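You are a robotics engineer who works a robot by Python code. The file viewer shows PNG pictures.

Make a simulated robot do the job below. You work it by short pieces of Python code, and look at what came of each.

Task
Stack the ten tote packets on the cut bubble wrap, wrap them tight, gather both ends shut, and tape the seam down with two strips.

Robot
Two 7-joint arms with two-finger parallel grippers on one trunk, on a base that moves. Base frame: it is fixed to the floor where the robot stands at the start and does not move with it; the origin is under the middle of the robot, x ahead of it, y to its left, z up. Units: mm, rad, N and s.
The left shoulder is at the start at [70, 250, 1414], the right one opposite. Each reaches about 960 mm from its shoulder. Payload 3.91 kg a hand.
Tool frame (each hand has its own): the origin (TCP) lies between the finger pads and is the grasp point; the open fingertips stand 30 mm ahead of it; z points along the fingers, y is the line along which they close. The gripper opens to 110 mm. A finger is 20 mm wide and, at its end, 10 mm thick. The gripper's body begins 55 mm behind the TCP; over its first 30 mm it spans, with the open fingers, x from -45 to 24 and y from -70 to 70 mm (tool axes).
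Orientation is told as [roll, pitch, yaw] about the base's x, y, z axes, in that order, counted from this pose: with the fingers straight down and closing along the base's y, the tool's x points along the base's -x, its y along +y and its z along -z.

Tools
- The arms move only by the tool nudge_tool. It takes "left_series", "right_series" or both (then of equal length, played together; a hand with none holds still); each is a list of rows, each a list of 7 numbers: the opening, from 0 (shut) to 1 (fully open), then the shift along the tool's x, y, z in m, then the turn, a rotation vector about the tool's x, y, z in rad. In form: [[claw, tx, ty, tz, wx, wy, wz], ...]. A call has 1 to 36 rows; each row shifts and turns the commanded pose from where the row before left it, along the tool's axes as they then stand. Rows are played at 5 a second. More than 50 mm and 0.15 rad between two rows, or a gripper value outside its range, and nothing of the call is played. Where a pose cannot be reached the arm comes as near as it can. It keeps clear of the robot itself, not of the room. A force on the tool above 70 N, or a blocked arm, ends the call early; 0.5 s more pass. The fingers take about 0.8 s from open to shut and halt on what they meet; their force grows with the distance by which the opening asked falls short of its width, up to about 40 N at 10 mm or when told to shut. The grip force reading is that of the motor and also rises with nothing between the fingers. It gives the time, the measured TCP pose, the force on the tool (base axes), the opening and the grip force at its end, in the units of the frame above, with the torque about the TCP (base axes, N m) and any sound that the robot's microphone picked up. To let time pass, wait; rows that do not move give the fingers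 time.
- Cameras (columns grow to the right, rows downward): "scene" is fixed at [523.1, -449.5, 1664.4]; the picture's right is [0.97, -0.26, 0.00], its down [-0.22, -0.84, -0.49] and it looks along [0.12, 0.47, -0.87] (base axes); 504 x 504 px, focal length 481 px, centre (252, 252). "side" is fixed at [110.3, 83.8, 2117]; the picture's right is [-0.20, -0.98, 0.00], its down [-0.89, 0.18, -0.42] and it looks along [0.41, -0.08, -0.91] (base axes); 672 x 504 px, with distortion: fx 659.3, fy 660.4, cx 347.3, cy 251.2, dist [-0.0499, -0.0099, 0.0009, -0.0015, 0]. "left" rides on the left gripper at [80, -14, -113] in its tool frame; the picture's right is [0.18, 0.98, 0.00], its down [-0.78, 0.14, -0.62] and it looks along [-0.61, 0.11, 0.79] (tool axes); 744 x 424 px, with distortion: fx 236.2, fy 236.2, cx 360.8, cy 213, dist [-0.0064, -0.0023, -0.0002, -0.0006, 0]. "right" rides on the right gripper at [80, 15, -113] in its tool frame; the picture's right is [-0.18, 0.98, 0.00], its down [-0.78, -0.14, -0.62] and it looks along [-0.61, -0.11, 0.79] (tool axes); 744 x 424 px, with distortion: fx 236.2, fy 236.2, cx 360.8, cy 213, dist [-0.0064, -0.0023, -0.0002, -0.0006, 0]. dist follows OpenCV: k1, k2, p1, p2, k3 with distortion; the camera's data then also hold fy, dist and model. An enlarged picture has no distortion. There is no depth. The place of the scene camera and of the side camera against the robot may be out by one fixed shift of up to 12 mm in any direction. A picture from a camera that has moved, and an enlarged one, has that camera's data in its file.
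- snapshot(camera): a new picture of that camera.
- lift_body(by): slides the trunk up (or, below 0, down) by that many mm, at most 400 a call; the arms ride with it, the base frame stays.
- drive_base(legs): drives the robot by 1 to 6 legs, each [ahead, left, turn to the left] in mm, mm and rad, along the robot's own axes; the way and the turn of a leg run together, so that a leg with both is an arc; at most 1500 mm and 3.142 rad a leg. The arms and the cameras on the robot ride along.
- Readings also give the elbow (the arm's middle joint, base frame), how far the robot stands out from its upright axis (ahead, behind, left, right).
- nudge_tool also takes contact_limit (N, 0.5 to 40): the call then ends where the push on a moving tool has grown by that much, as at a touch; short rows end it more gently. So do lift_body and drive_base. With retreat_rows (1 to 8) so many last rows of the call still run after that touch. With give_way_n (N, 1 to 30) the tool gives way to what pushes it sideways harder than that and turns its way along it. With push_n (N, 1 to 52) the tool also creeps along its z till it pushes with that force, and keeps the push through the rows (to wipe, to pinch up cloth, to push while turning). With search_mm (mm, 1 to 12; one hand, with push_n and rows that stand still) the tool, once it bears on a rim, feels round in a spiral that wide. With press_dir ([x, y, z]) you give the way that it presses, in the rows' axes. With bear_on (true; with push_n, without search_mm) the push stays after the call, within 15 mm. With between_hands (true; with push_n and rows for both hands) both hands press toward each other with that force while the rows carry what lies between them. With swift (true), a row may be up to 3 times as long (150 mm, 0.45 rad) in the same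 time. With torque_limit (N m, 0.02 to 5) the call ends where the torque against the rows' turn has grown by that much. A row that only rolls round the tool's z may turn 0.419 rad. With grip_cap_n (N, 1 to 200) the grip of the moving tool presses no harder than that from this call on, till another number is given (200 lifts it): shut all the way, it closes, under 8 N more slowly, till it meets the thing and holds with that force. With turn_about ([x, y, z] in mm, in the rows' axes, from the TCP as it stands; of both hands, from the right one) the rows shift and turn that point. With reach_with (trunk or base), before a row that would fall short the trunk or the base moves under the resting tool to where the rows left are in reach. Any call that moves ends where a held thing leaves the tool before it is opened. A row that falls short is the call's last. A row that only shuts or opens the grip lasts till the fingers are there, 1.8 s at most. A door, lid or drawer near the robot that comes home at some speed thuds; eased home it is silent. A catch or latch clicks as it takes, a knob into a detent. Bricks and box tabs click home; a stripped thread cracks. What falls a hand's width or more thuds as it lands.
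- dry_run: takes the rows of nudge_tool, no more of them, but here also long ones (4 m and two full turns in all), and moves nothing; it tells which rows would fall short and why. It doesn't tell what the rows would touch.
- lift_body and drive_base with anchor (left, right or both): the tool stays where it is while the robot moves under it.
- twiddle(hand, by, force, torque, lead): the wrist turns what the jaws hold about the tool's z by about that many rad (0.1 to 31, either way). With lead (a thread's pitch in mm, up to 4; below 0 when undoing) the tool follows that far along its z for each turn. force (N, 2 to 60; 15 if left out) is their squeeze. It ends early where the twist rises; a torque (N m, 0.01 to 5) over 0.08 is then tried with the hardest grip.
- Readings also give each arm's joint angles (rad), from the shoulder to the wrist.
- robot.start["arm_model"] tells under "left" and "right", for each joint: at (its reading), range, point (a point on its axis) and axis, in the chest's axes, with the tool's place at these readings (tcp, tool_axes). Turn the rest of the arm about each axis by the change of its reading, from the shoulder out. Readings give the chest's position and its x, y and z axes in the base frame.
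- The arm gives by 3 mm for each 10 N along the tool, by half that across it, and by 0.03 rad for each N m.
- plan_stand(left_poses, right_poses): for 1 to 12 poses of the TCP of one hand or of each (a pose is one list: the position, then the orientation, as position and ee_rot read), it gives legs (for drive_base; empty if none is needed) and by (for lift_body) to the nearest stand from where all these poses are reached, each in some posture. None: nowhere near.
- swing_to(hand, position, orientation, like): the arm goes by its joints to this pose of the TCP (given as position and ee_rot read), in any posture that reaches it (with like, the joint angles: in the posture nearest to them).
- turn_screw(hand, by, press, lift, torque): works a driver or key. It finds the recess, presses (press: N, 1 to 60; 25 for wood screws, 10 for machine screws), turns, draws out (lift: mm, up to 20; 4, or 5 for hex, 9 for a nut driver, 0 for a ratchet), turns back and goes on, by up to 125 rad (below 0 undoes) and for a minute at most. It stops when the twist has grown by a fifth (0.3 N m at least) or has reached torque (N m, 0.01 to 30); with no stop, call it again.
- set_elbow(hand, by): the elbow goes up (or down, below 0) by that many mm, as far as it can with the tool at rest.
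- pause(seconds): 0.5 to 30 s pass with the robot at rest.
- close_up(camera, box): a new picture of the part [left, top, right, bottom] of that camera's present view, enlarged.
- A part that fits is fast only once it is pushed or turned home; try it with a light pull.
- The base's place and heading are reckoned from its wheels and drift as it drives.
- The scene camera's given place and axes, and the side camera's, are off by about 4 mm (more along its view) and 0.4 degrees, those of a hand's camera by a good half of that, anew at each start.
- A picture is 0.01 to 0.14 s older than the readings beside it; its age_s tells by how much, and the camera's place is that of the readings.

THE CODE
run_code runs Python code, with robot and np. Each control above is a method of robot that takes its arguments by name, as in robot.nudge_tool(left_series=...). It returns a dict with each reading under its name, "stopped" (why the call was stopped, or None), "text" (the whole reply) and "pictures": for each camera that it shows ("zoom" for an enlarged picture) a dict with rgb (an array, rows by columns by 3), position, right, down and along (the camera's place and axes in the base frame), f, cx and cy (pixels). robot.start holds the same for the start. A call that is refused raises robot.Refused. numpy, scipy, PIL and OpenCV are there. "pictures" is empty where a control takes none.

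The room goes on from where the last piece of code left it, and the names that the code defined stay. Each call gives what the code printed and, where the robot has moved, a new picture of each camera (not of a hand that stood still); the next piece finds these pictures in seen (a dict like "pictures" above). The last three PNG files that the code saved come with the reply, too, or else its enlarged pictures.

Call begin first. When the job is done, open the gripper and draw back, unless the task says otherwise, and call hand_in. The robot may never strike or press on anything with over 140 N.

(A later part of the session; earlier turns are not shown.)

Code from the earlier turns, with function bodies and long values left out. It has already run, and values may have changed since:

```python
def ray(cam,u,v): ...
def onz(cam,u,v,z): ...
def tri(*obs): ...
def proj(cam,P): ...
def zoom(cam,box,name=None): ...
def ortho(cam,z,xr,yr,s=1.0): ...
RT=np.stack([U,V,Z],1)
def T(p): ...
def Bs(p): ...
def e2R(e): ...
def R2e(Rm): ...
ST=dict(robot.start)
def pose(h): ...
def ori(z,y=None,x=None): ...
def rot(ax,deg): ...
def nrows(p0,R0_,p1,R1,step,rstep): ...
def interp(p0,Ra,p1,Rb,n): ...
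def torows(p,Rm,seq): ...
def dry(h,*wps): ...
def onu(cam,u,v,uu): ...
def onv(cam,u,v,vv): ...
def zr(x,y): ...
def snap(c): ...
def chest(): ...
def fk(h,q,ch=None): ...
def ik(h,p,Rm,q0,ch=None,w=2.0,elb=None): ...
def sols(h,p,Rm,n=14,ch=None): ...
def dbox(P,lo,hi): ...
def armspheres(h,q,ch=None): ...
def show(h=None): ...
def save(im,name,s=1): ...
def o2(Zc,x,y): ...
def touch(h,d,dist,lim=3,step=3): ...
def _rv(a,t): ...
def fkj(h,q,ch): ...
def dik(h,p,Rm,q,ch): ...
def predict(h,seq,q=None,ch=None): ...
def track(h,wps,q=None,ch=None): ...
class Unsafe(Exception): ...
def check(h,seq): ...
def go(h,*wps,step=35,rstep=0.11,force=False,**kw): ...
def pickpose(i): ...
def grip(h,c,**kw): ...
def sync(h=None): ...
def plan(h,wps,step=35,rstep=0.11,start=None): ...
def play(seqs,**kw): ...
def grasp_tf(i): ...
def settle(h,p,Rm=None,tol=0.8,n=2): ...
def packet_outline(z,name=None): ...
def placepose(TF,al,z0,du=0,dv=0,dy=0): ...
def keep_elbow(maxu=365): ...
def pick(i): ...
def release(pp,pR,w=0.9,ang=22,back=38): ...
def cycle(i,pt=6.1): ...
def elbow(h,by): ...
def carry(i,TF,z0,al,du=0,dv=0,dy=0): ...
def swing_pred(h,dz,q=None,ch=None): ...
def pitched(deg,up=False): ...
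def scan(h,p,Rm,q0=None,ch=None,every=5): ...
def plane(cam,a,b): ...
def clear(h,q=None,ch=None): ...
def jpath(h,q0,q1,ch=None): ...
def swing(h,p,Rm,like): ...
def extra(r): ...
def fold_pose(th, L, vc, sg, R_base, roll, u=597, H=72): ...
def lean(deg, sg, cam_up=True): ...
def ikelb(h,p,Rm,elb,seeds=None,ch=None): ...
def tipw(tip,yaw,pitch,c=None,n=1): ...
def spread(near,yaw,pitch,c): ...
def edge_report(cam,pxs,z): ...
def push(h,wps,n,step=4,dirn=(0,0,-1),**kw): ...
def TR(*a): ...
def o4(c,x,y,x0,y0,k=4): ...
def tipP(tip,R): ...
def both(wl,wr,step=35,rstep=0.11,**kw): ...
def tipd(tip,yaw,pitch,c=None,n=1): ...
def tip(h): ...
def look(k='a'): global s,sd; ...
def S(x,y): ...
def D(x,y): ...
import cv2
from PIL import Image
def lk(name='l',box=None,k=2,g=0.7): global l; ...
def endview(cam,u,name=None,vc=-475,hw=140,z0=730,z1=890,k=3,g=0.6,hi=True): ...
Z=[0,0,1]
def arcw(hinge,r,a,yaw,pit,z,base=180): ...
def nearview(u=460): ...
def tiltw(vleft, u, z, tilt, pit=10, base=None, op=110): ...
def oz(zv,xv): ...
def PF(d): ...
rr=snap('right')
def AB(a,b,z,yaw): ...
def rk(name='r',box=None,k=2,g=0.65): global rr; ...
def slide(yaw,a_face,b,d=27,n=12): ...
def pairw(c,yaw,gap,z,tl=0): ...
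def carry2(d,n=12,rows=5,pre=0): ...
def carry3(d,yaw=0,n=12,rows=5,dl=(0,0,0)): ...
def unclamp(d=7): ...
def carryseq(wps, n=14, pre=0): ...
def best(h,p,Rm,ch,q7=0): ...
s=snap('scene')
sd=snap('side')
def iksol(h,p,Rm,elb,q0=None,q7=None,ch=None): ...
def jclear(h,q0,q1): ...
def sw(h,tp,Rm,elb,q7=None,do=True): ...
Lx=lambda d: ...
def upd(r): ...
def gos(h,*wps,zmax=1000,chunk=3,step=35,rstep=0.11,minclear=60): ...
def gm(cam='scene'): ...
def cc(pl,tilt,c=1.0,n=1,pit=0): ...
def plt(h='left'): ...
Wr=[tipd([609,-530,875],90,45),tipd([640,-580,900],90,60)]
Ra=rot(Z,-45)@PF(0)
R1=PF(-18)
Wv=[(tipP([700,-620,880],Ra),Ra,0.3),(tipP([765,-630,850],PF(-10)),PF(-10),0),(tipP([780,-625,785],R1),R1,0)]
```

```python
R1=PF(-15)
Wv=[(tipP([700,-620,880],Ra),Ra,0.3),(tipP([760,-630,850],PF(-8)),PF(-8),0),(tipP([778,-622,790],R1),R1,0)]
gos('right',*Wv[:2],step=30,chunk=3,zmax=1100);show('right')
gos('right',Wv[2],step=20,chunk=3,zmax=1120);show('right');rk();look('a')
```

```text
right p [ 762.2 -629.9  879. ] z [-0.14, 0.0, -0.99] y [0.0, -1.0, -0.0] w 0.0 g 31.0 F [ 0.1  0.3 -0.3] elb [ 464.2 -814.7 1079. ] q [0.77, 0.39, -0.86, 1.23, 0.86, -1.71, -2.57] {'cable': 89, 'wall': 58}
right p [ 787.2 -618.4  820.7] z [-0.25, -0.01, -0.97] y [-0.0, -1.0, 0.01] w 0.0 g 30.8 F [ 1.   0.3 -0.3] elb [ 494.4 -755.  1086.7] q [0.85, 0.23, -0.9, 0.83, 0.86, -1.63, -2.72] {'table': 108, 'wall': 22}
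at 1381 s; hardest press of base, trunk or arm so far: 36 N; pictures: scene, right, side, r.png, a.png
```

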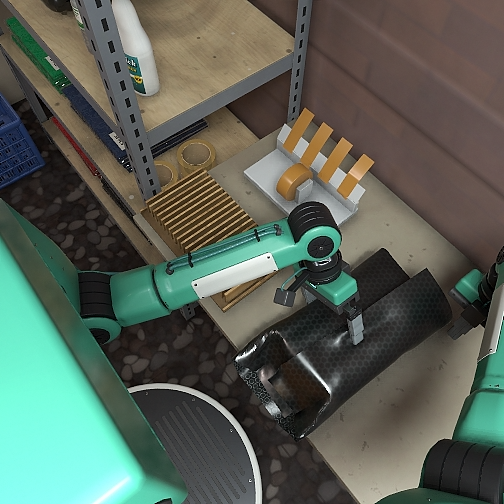

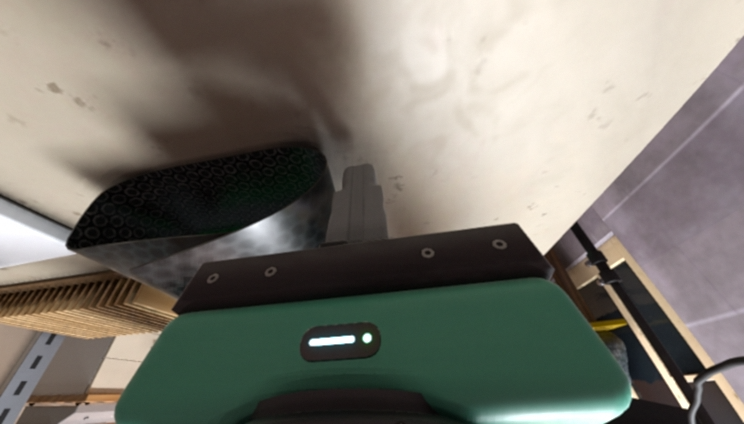

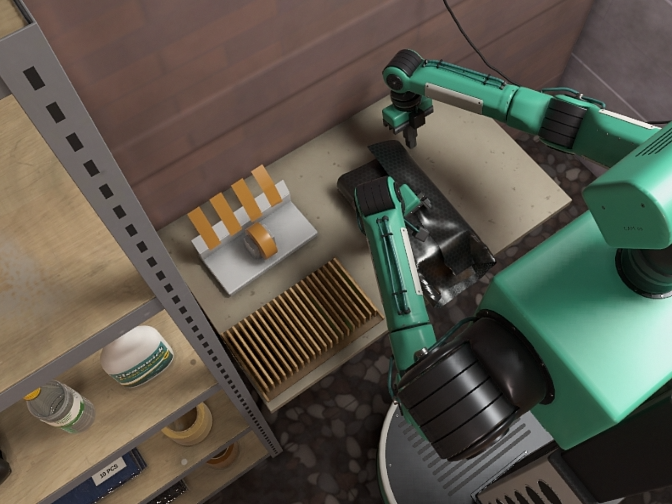

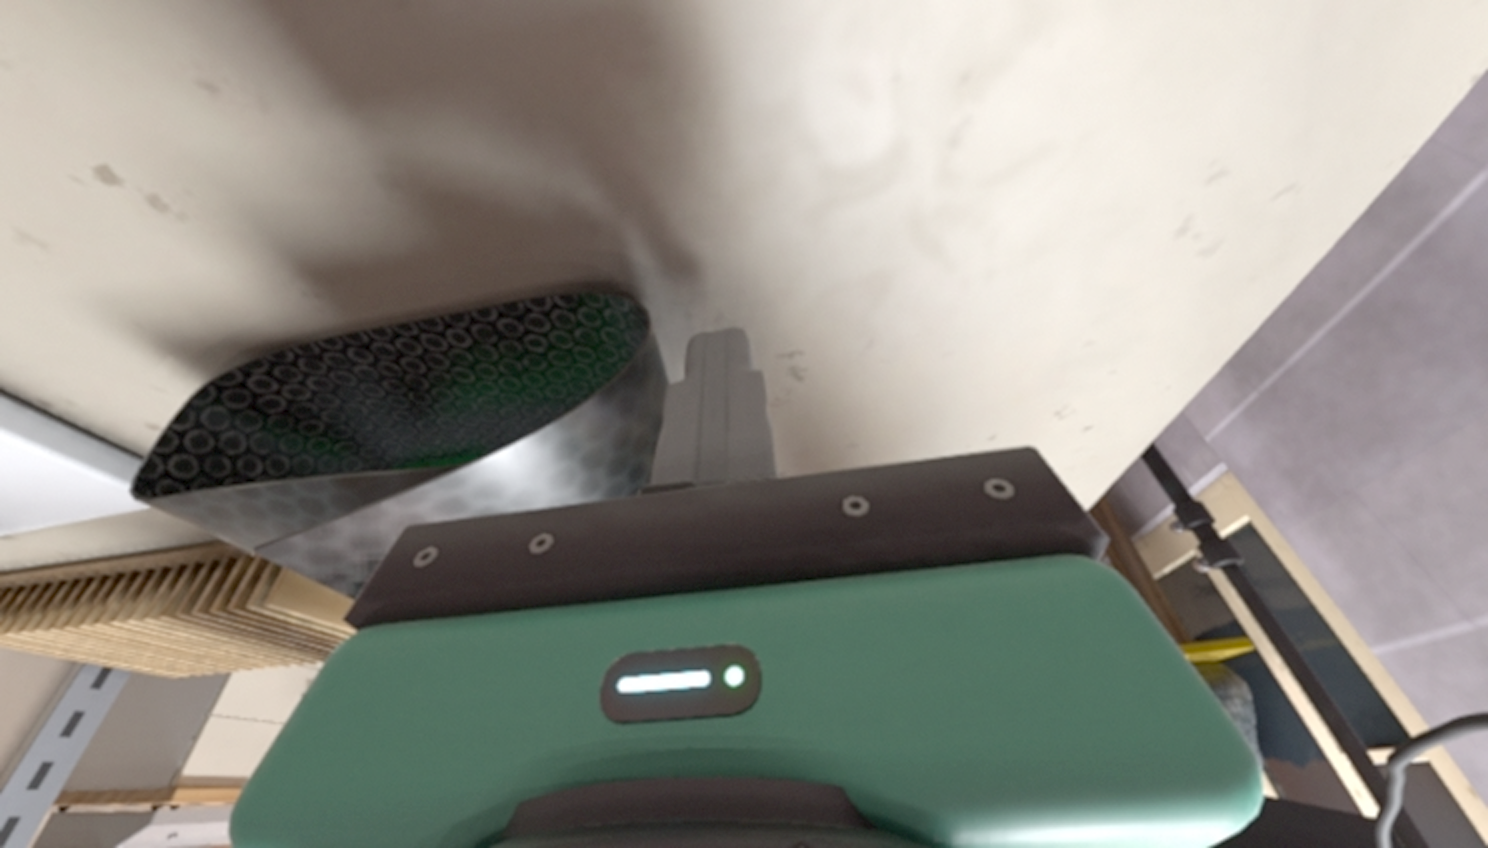

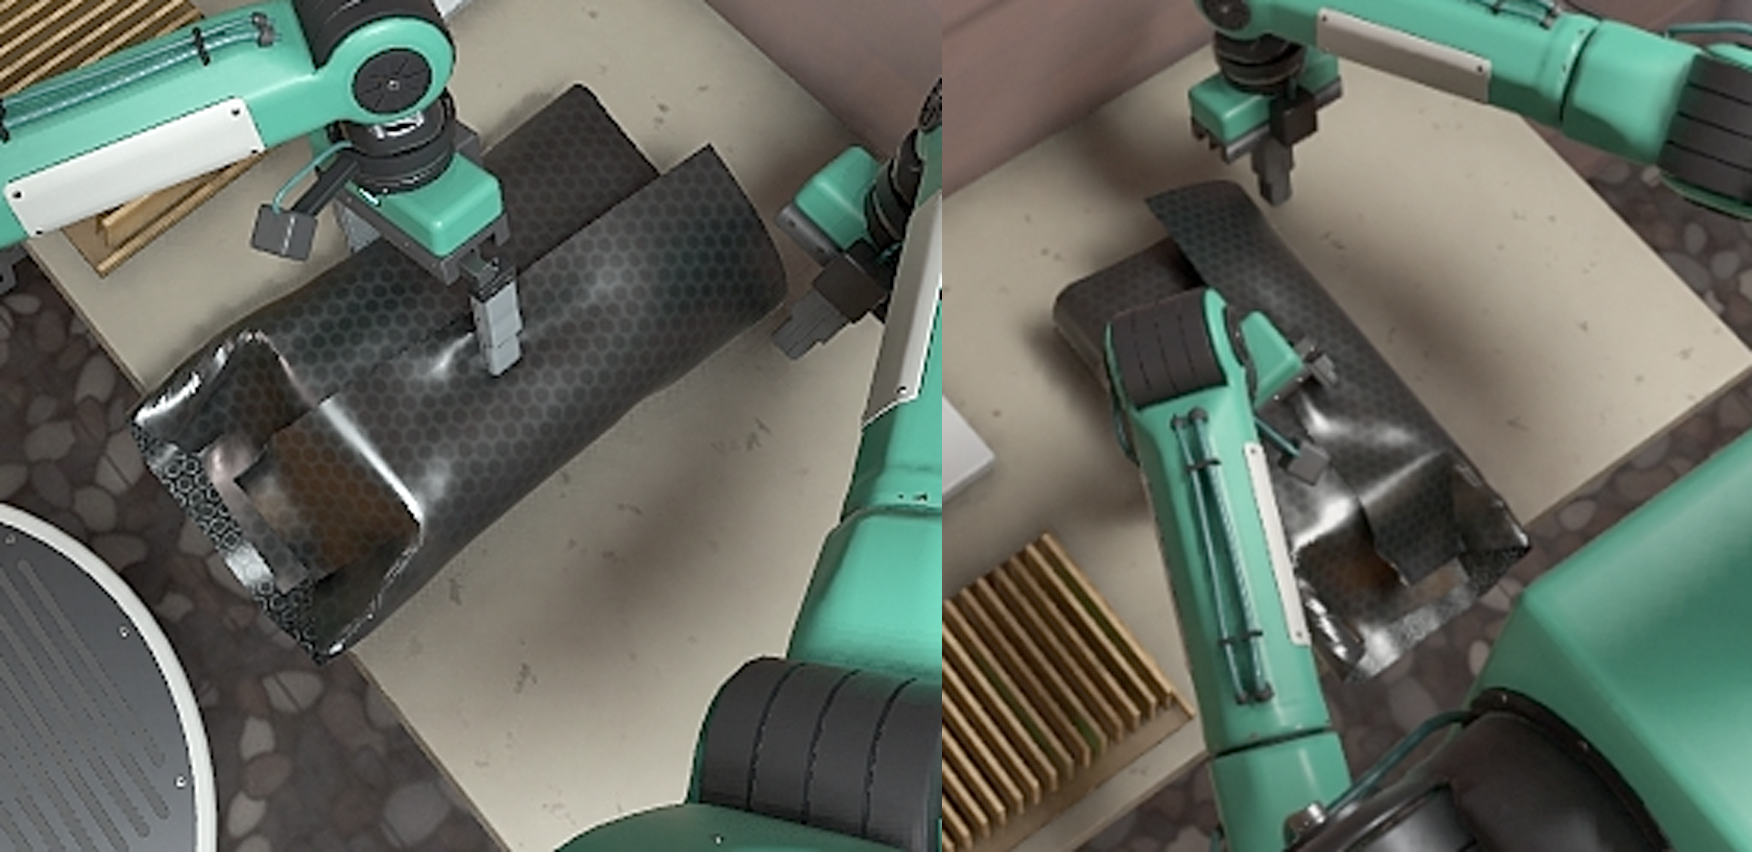

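```python
im=endview('right',797,'e',vc=-500,hw=130,z0=740,z1=890,k=4)
zz=zoom('right',[50,130,350,290],'z.png')
a=np.array(Image.open('z.png'));Image.fromarray((255*(a/255.)**0.5).astype(np.uint8)).save('z.png')
def Rr(x,y): return (rr,x/2,y/2)
print(S(1,1)[1:], TR(S(710,144),D(1143,200),Rr(255,551)), TR(S(578,85),D(1058,292),Rr(133,488)))
```

```text
(190.0, 220.0) (array([ 804. , -505.2,  858.6]), array([5.7, 5.8, 1.3])) (array([ 792. , -416.7,  822.3]), array([5.4, 4.2, 2.5]))
at 1381 s; hardest press of base, trunk or arm so far: 36 N; pictures: e.png, z.png
```

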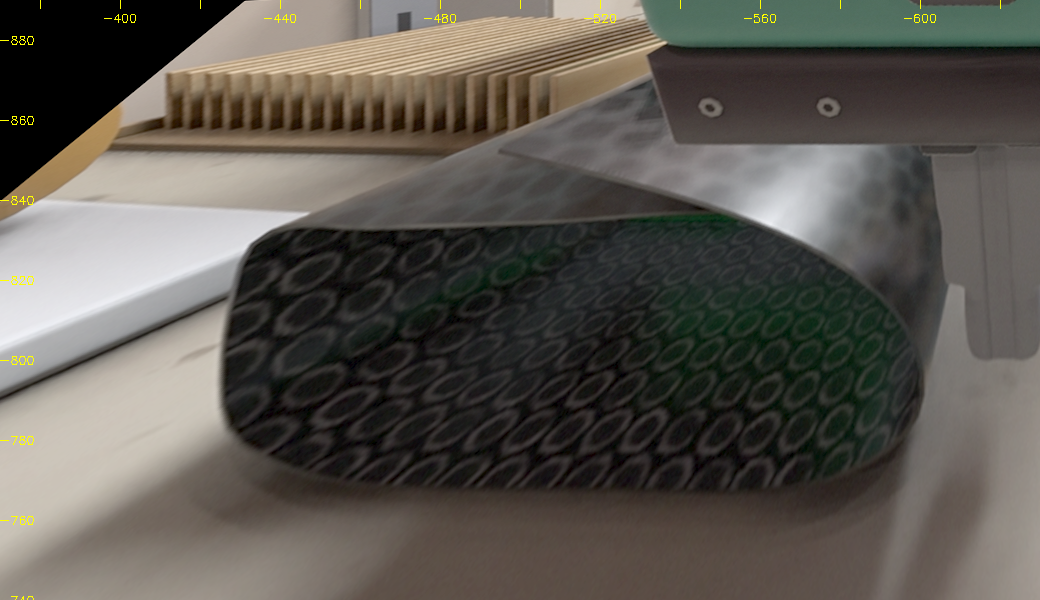

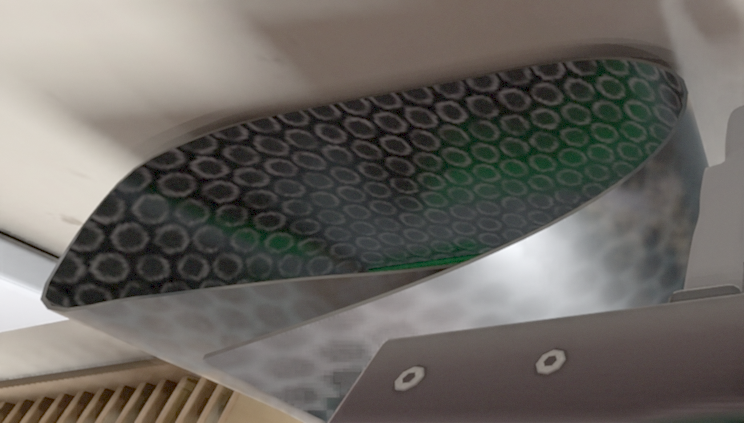

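```python
def topview(cam,z,name=None,u0=400,u1=840,v0=-380,v1=-640,k=2.5,g=0.6,hi=True):
    c=snap(cam) if isinstance(cam,str) else cam
    Uu,V=np.meshgrid(np.arange(u0,u1,1/k),np.arange(v0,v1,-1/k))
    P=np.stack([Uu.ravel(),V.ravel(),np.full(V.size,z)],1)@RT.T
    px=proj(c,P)
    if hi and isinstance(cam,str):
        H,W=c['rgb'].shape[:2];lo=np.clip(px.min(0),0,[W-8,H-8]);hi_=np.clip(px.max(0),8,[W-1,H-1])
        c=zoom(cam,[lo[0],lo[1],hi_[0],hi_[1]]);px=proj(c,P)
    im=cv2.remap(c['rgb'],px[:,0].reshape(V.shape).astype(np.float32),px[:,1].reshape(V.shape).astype(np.float32),cv2.INTER_CUBIC)
    im=(255*(im/255.)**g).astype(np.uint8)
    for v in range(int(np.ceil(v1/20)*20),int(v0),20):
        y=int((v0-v)*k);cv2.line(im,(0,y),(8,y),(255,255,0),1);cv2.putText(im,str(v),(10,y+4),0,0.4,(255,255,0),1)
        for u in range(int(np.ceil(u0/50)*50),int(u1),50): cv2.circle(im,(int((u-u0)*k),y),1,(255,255,0),-1)
    for u in range(int(np.ceil(u0/50)*50),int(u1),50):
        xx=int((u-u0)*k);cv2.putText(im,str(u),(xx-12,14),0,0.4,(255,255,0),1)
    if name: Image.fromarray(im).save(name+'.png')
    return im
print(T(s['position']),T(sd['position']))
def tv(z=800,name='t'):
    Image.fromarray(np.vstack([topview('scene',z),topview('side',z)])).save(name+'.png')
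tv(800)
```

```text
[ 292.8 -624.4 1664.4] [ 135.    31.2 2117. ]
at 1381 s; hardest press of base, trunk or arm so far: 36 N; pictures: t.png
```

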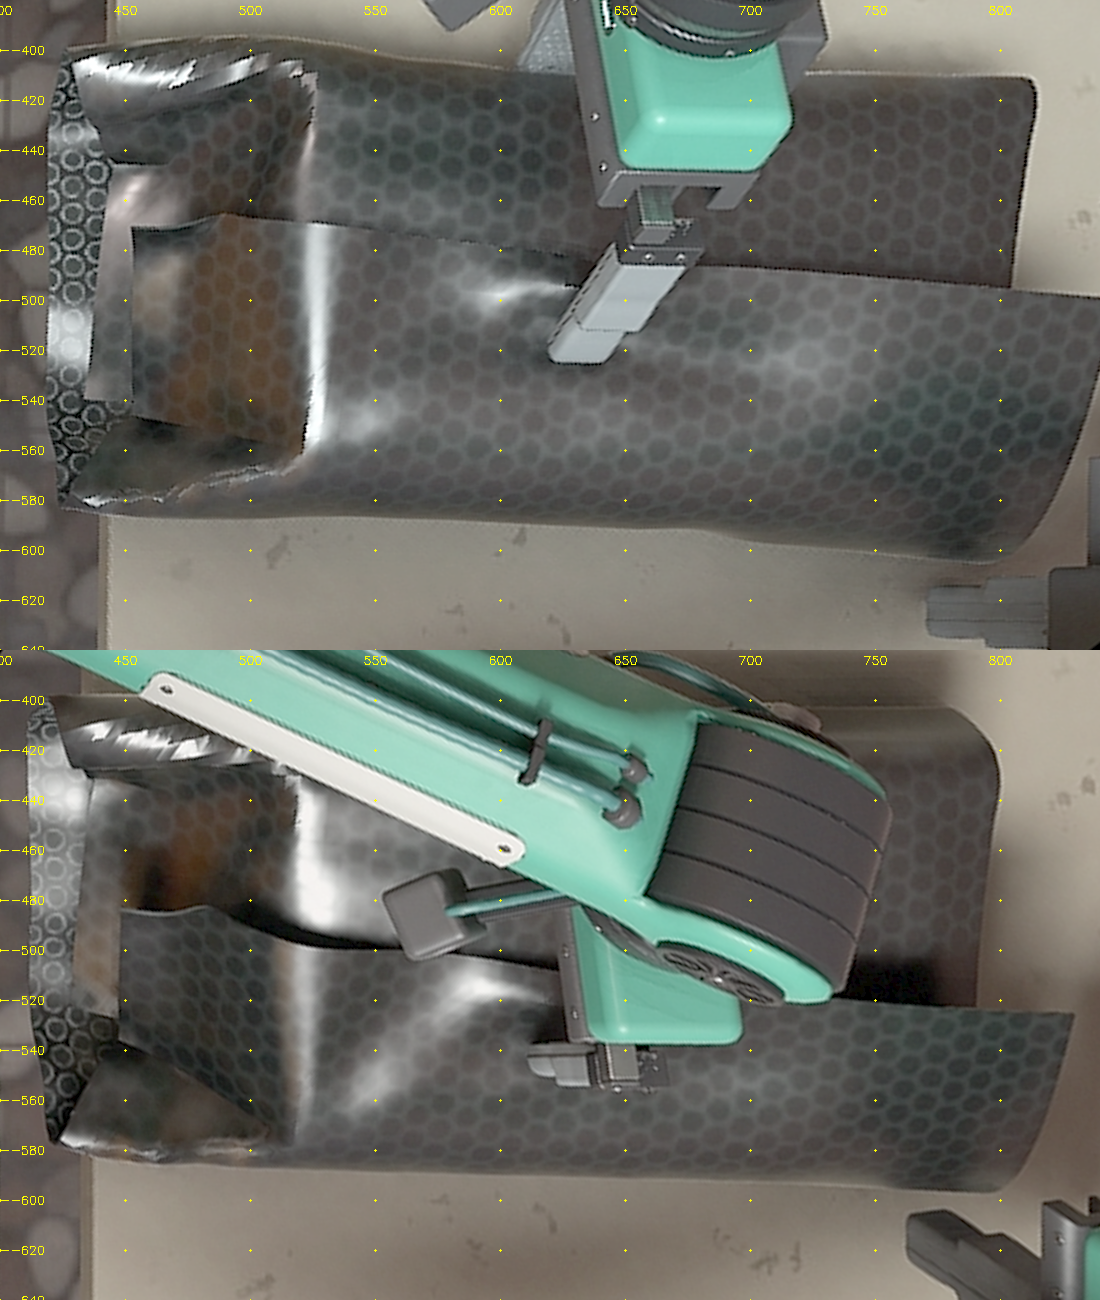

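```python
Wb=[(tipP([755,-635,850],PF(-5)),PF(-5),0),(tipP([700,-630,860],Ra),Ra,0.4),tipd([650,-625,830],90,50,0.8),tipd([645,-612,792],90,45,0.8)]
track('right',Wb)
Wl=[cc([630,-420,803],24,pit=12),cc([652,-420,806],24,pit=25)]
track('left',Wl)
gos('right',*Wb[:3],step=30,chunk=3,zmax=1050);show('right')
go('left',*Wl,step=8);print(plt());show('left');look('a')
```

```text
[ 757.6 -635.   879.9] err 0.0 [0.75, 0.42, -0.86, 1.29, 0.84, -1.67, -2.55] elb [ 457.4 -827.3 1073.2] wr [ 774.2 -635.1 1069.2] {'cable': 75, 'wall': 43}
   [ 700. -630.  890.] err 0.0 [0.54, 0.45, -0.7, 1.59, 0.67, -1.75, -1.72] elb [ 397.9 -838.8 1031. ] wr [ 700. -630. 1080.] {'cable': 48, 'wall': 76}
   [ 650.  -644.3  853. ] err 0.0 [0.19, 0.38, -0.2, 1.57, 1.1, -1.54, -1.36] elb [ 284.8 -824.3  975.1] wr [ 650.  -766.4  998.5] {'lamp': 104, 'cable': 49, 'table': 102}
   [ 645.  -633.2  813.2] err 0.0 [0.17, 0.34, -0.19, 1.46, 1.15, -1.48, -1.48] elb [ 277.3 -809.   967.5] wr [ 645.  -767.6  947.5] {'lamp': 119, 'cable': 58, 'table': 50}
   [ 623.8 -458.3  852.2] err 0.0 [0.09, -0.13, -0.41, 1.7, 0.2, -1.47, 0.47] elb [ 251.4 -238.9  945.5] wr [ 584.2 -382.7 1022. ] {'table': 110}
   [ 639.3 -459.2  853.2] err 0.0 [0.03, -0.13, -0.44, 1.73, 0.07, -1.24, 0.51] elb [ 228.  -237.1  942.7] wr [ 559.  -389.2 1010.5] {'table': 106}
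right p [ 651.9 -645.   853.6] z [-0.0, 0.64, -0.76] y [-1.0, 0.0, 0.0] w 88.3 g 0.1 F [0.2 0.6 0.3] elb [ 281.9 -746.1  949.8] q [0.18, 0.17, 0.05, 1.57, 0.87, -1.75, -1.49] {'cable': 63, 'table': 104}
(array([ 652.6, -421. ,  805.4]), array([ 652.7, -520.8,  850. ]))
left p [ 639.9 -459.8  852.5] z [0.42, -0.37, -0.83] y [-0.0, 0.91, -0.41] w 109.3 g 0.4 F [-0.9 -0.  -0.2] elb [ 227.3 -234.9  942.5] q [0.03, -0.13, -0.44, 1.73, 0.07, -1.24, 0.51] {'table': 106}
at 1393 s; hardest press of base, trunk or arm so far: 36 N; pictures: scene, right, left, side, a.png
```

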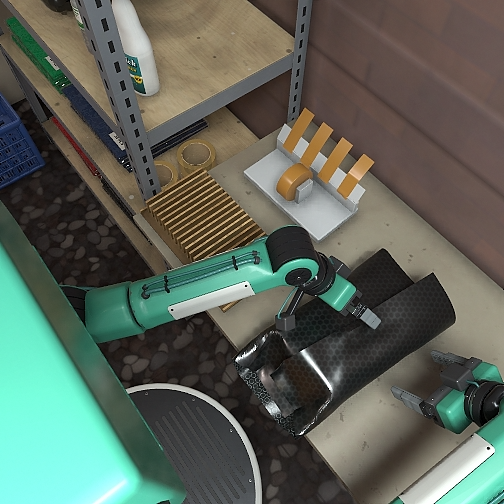

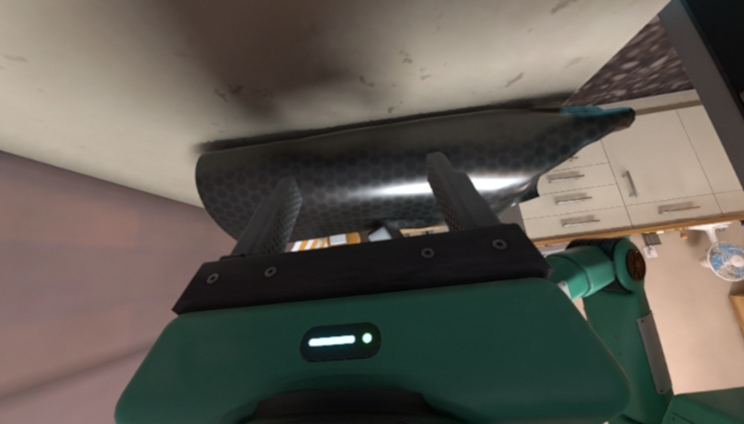

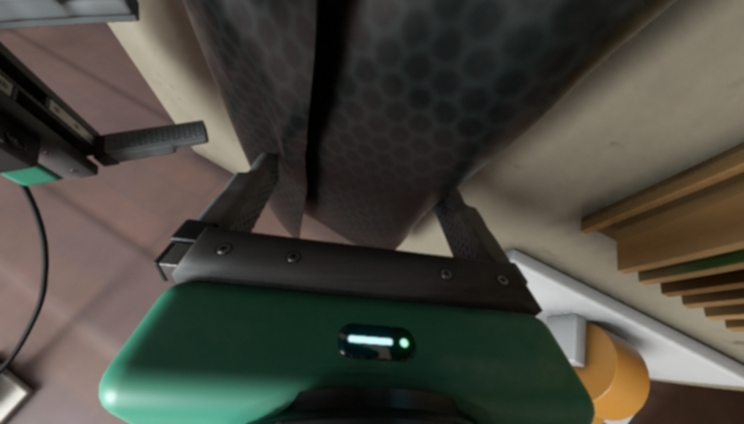

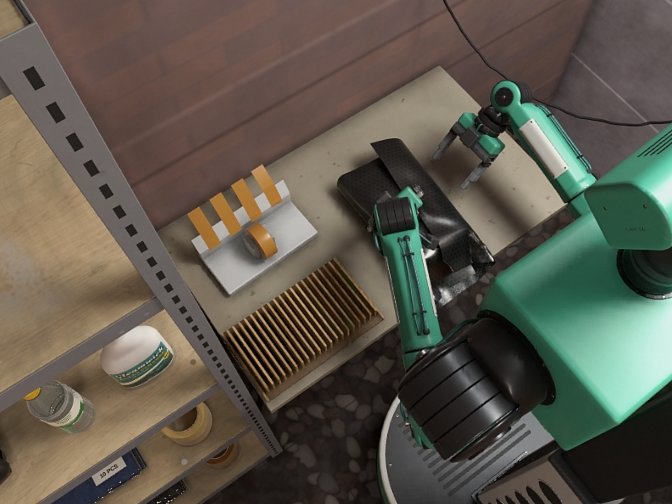

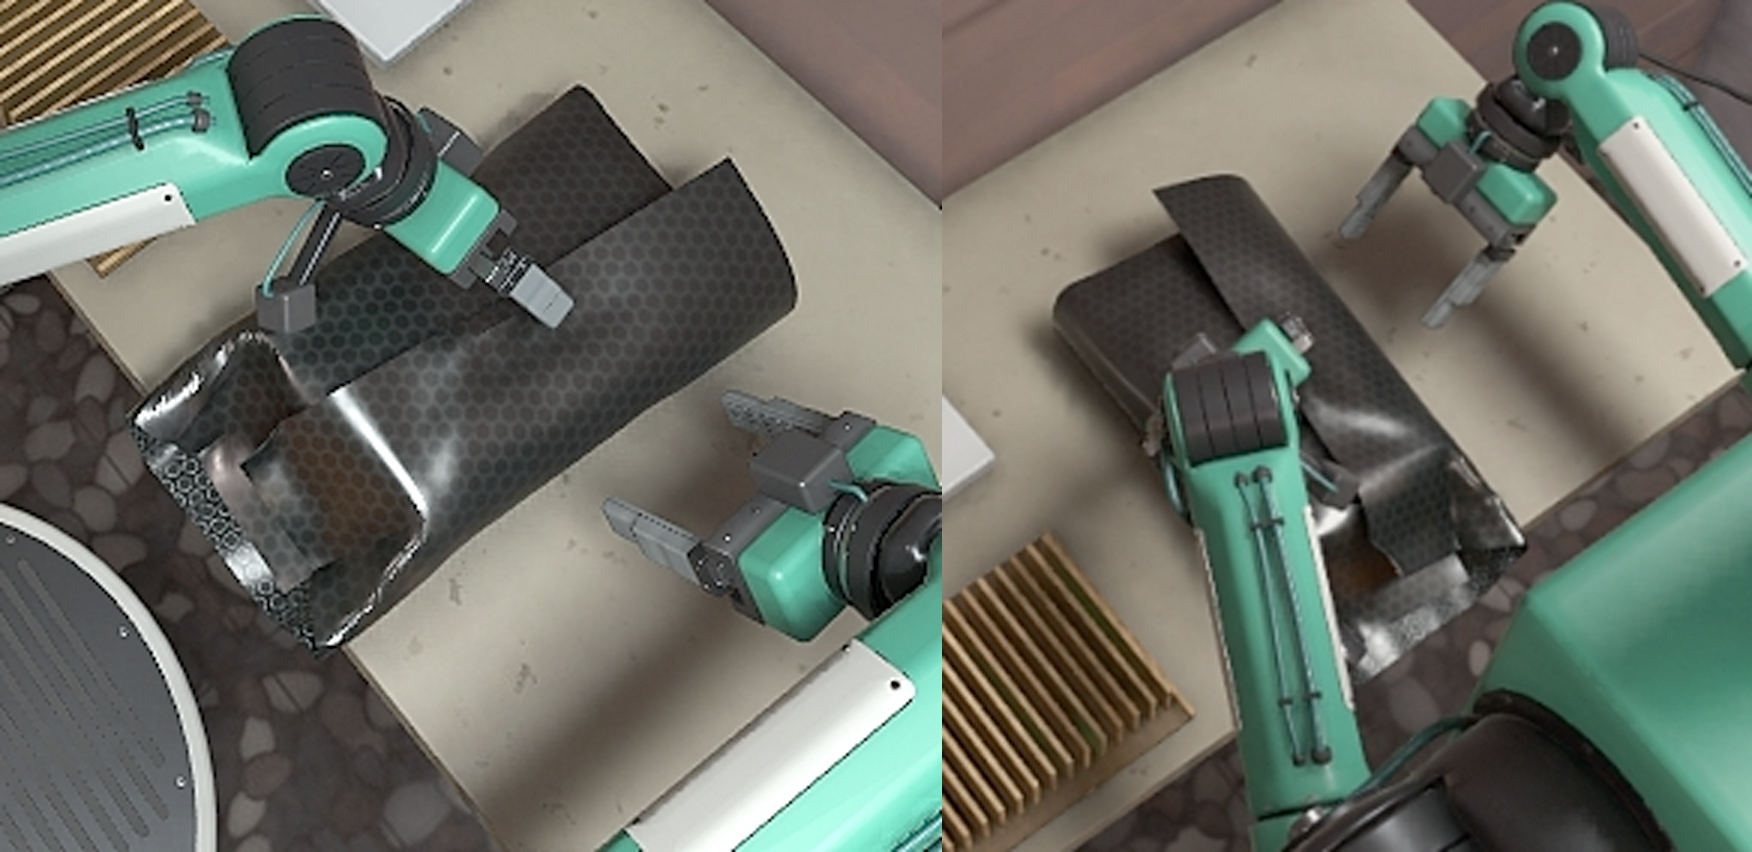

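```python
gos('right',tipd([645,-615,790],90,45,0.8),step=20,chunk=6)
r=go('right',tipd([645,-578,790],90,45),step=3,contact_limit=2.0);print(tip('right'));show();look('a');tv(800)
```

```text
[ 645.4 -578.7  790.8]
left p [ 639.8 -459.9  852.4] z [0.42, -0.37, -0.83] y [0.0, 0.91, -0.41] w 109.3 g 0.2 F [ 0.4  0.2 -0.1] elb [ 229.  -236.4  943.2] q [0.03, -0.13, -0.44, 1.73, 0.07, -1.24, 0.51] {'table': 107}
right p [ 645.5 -599.9  812. ] z [-0.0, 0.71, -0.71] y [-1.0, -0.0, 0.0] w 88.3 g 0.5 F [ 0.1 -1.3  0.5] elb [ 272.9 -715.4  945.3] q [0.15, 0.1, 0.03, 1.47, 0.87, -1.64, -1.56] {'cable': 87, 'table': 49}
at 1398 s; hardest press of base, trunk or arm so far: 36 N; pictures: scene, right, side, a.png, t.png
```

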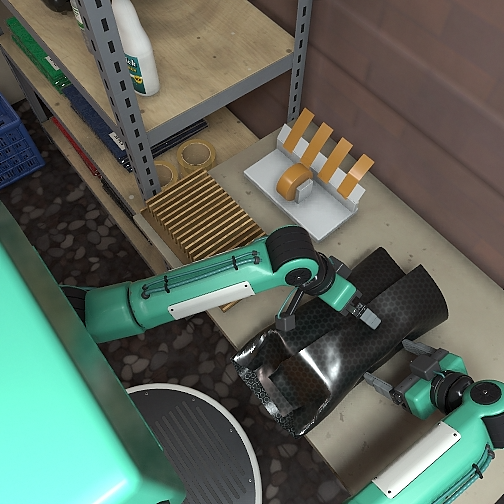

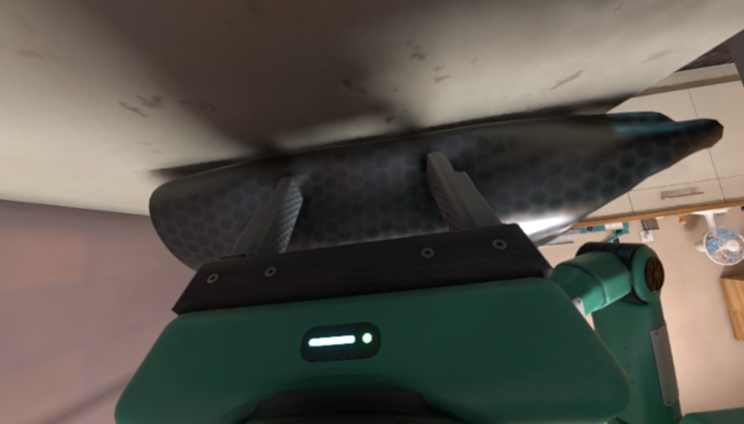

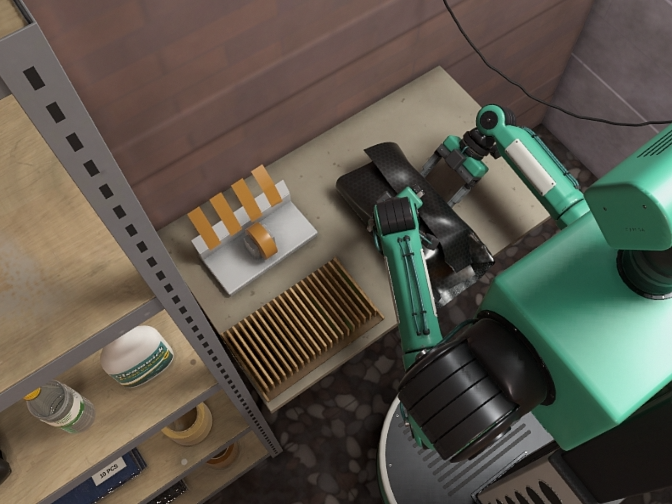

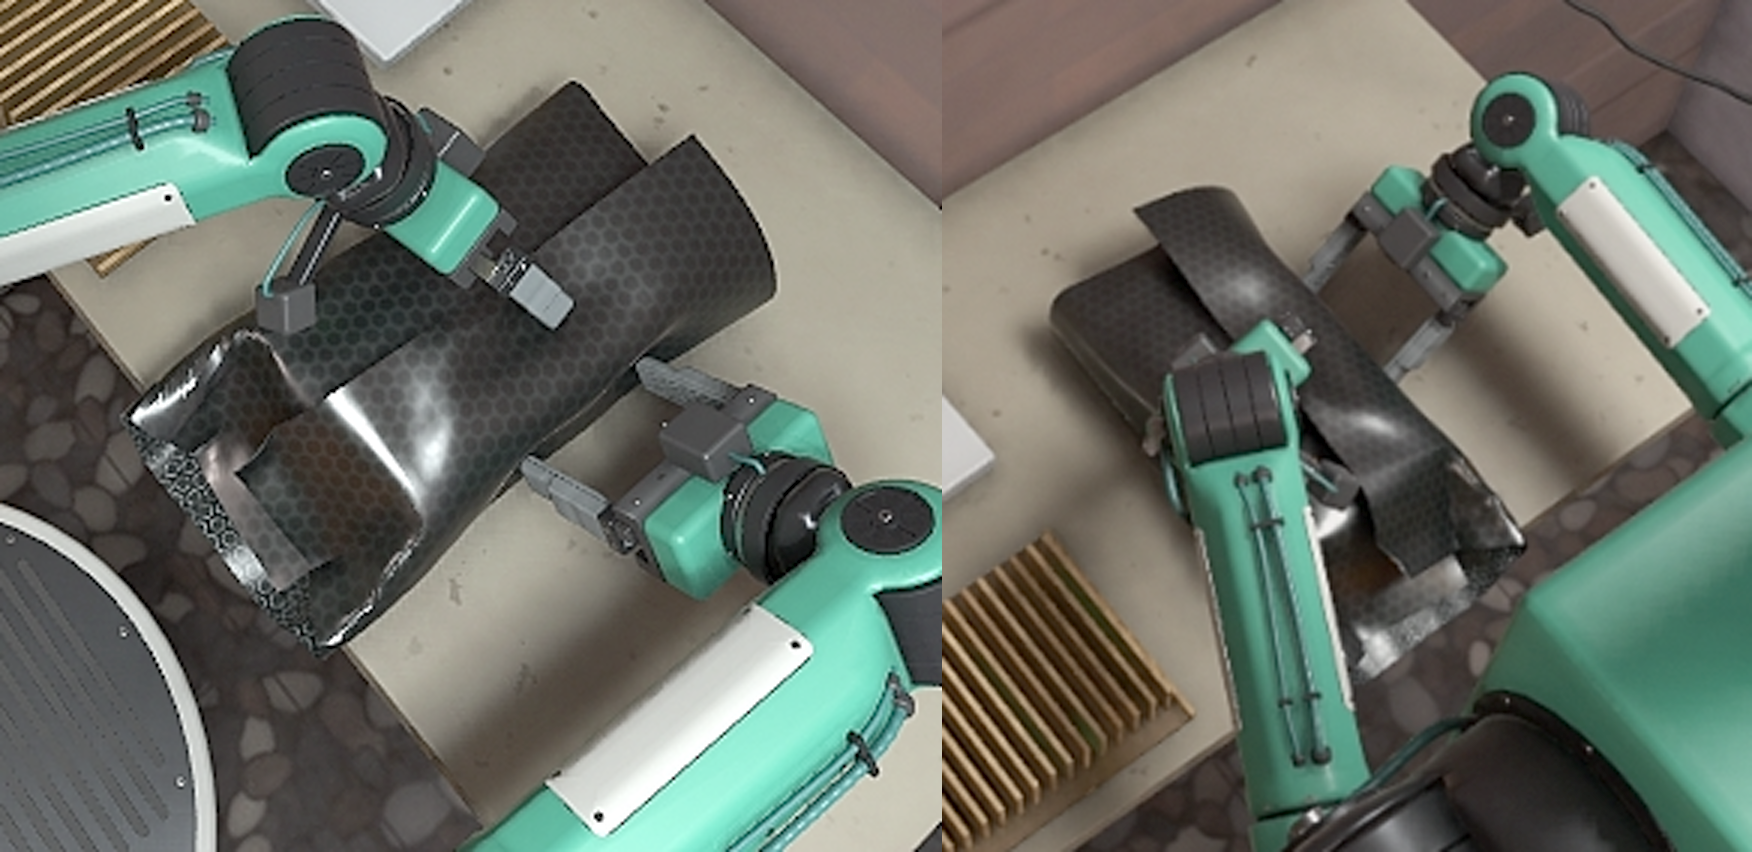

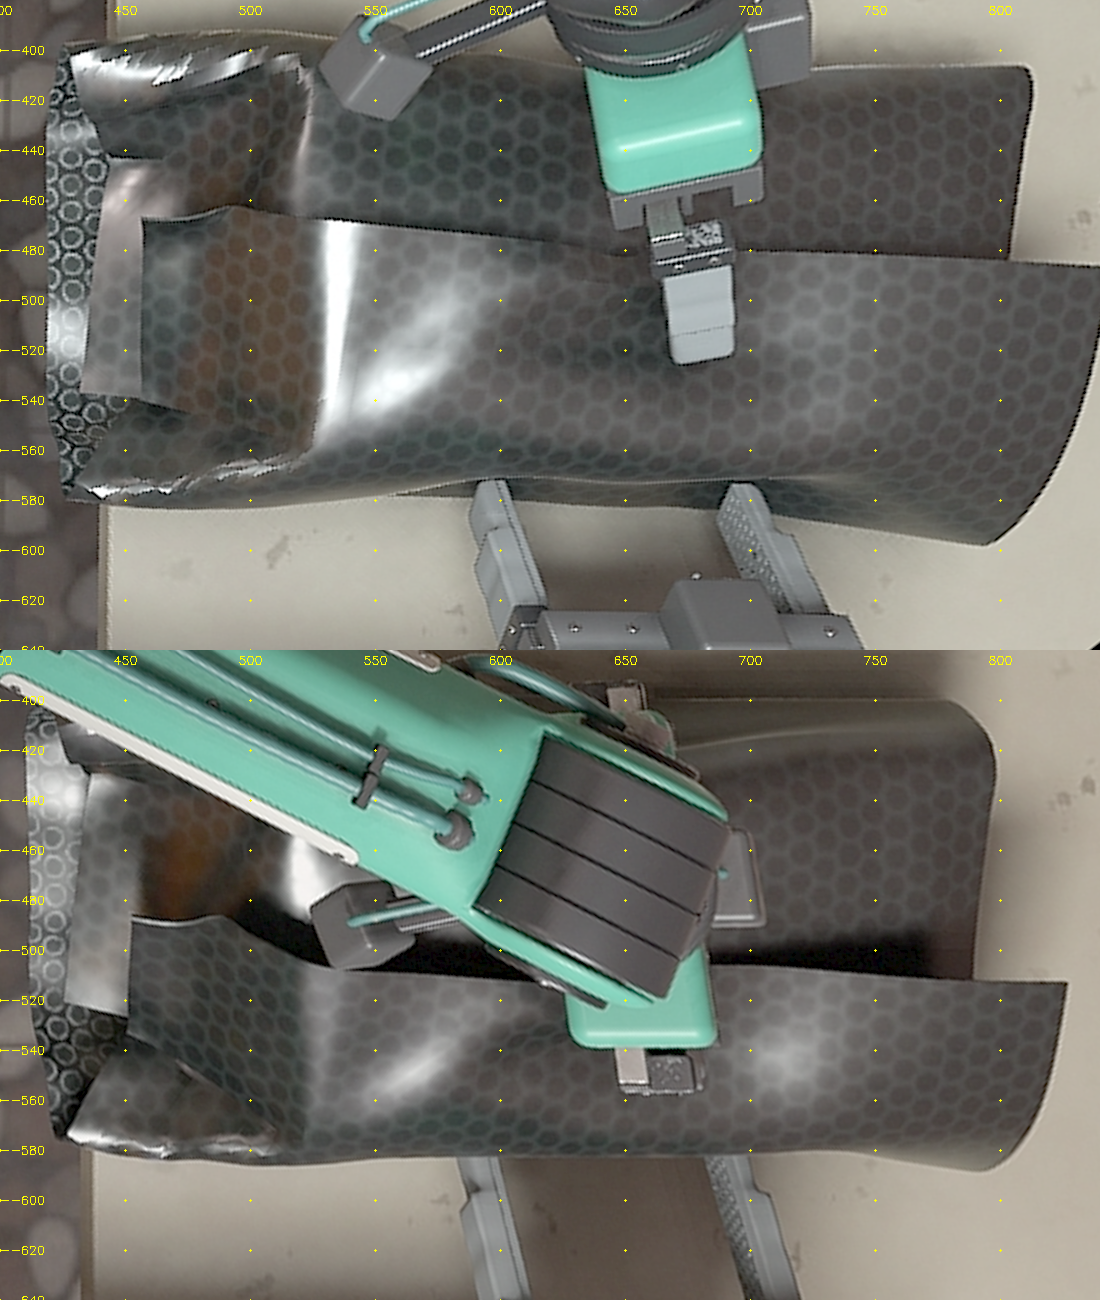

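```python
for v in (-576,-573,-570):
    go('right',tipd([645,v,790],90,45),step=3);print(v,tip('right'),T(ST['right_force']),T(ST['left_force']))
    if T(ST['left_force'])[1]>1.5 or T(ST['right_force'])[1]<-3: break
look('a')
```

```text
-576 [ 646.8 -576.4  789. ] [-0.2 -2.   0.8] [ 0.1  1.2 -0.6]
-573 [ 645.1 -574.7  791.8] [ 0.3 -5.4 -0.5] [-0.4  4.4 -0.1]
at 1399 s; hardest press of base, trunk or arm so far: 36 N; pictures: scene, right, side, a.png
```

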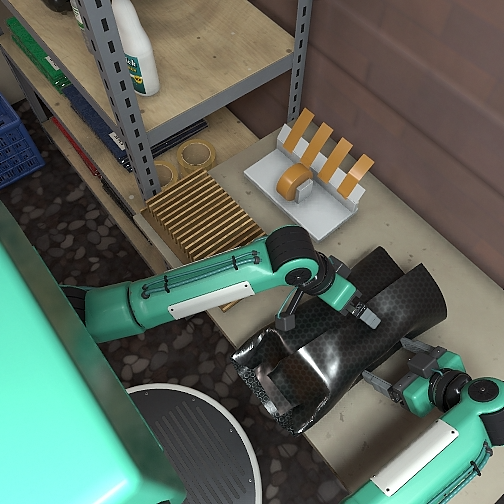

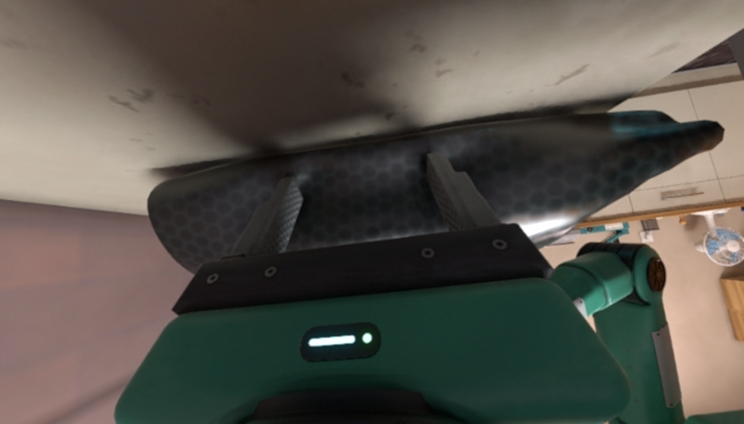

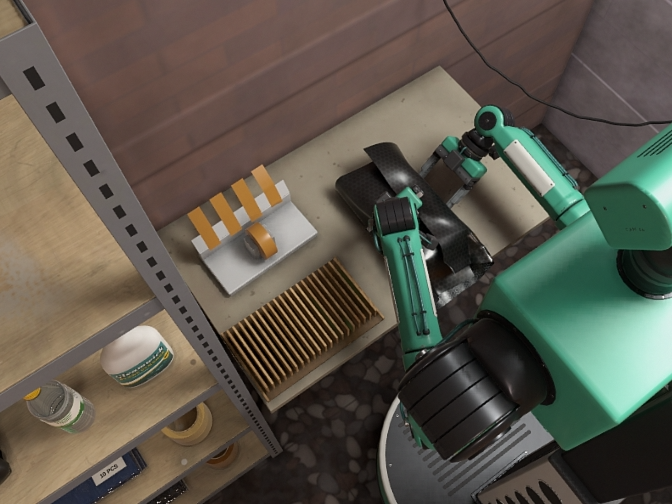

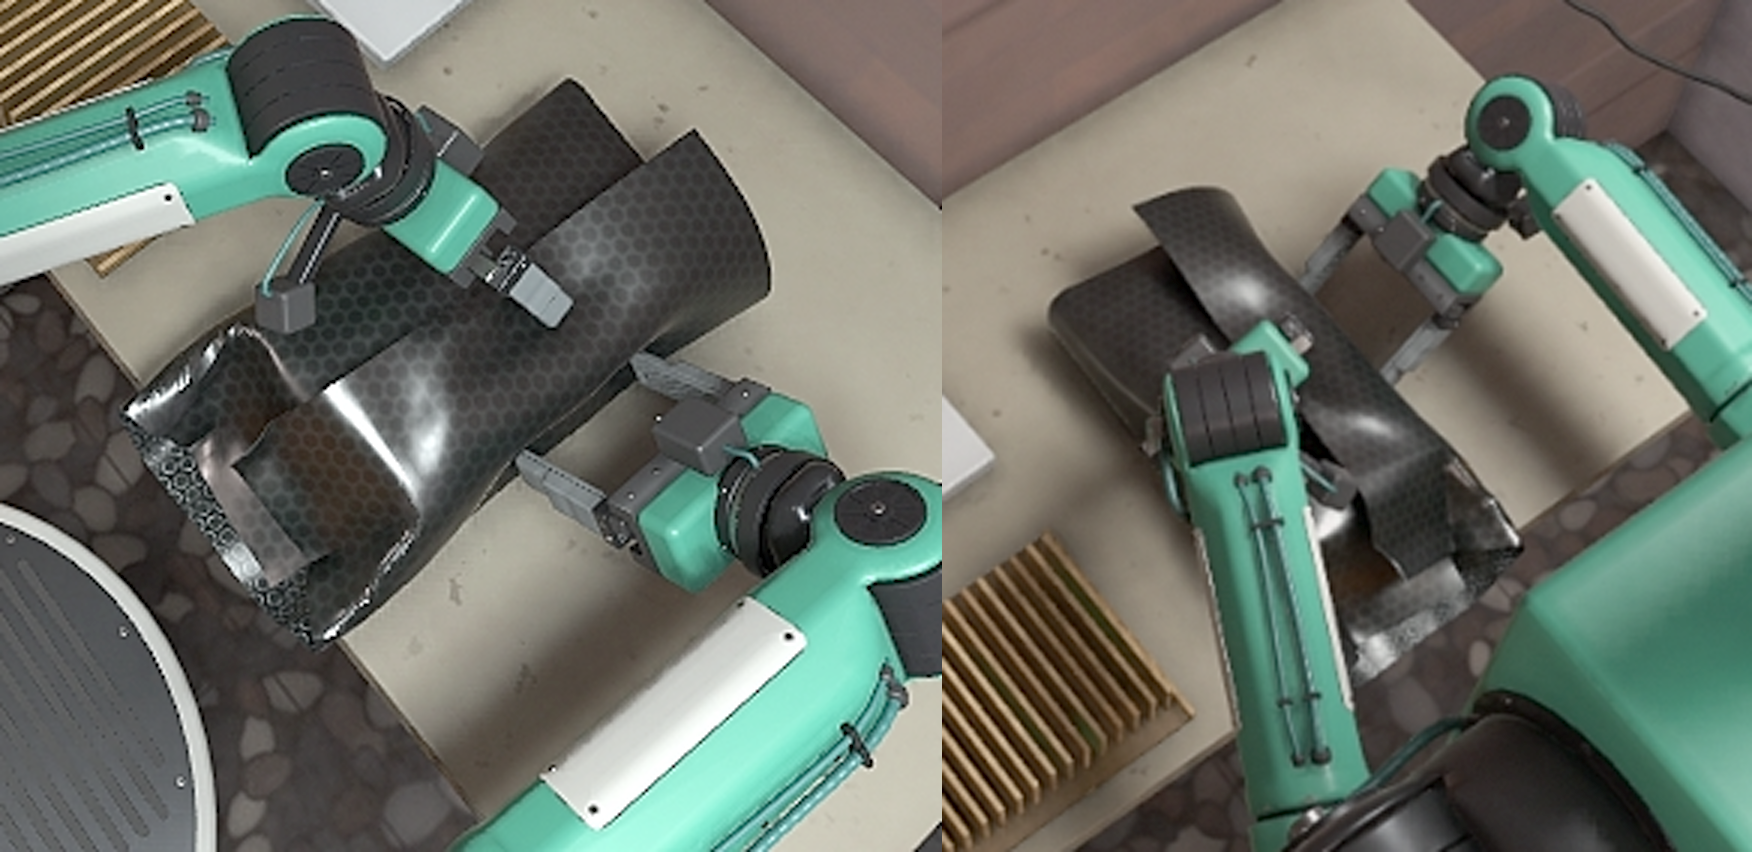

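```python
go('right',tipd([645,-578,792],90,45),step=3)
go('left',cc([652,-420,806],25.5,pit=25),step=3)
go('right',tipd([645,-578,822],90,45),tipd([645,-573,840],90,45),tipd([645,-560,848],90,45),tipd([645,-548,849],90,45),step=6);print(tip('right'),plt());show();look('a');tv(830)
```

```text
[ 644.4 -548.   849.1] (array([ 653. , -420.5,  807. ]), array([ 653.4, -519.3,  854. ]))
left p [ 640.6 -458.3  855.1] z [0.42, -0.39, -0.82] y [-0.0, 0.9, -0.43] w 109.4 g 0.1 F [-0.4 -0.  -0.2] elb [ 226.9 -238.2  942.3] q [0.03, -0.13, -0.43, 1.73, 0.1, -1.23, 0.51] {'table': 106}
right p [ 644.4 -569.3  870.3] z [0.0, 0.71, -0.71] y [-1.0, -0.0, -0.0] w 88.3 g 0.0 F [0.  0.1 0.2] elb [ 278.8 -701.1  944.7] q [0.16, 0.06, 0.0, 1.62, 0.86, -1.72, -1.42] {'table': 107}
at 1404 s; hardest press of base, trunk or arm so far: 36 N; pictures: scene, right, side, a.png, t.png
```

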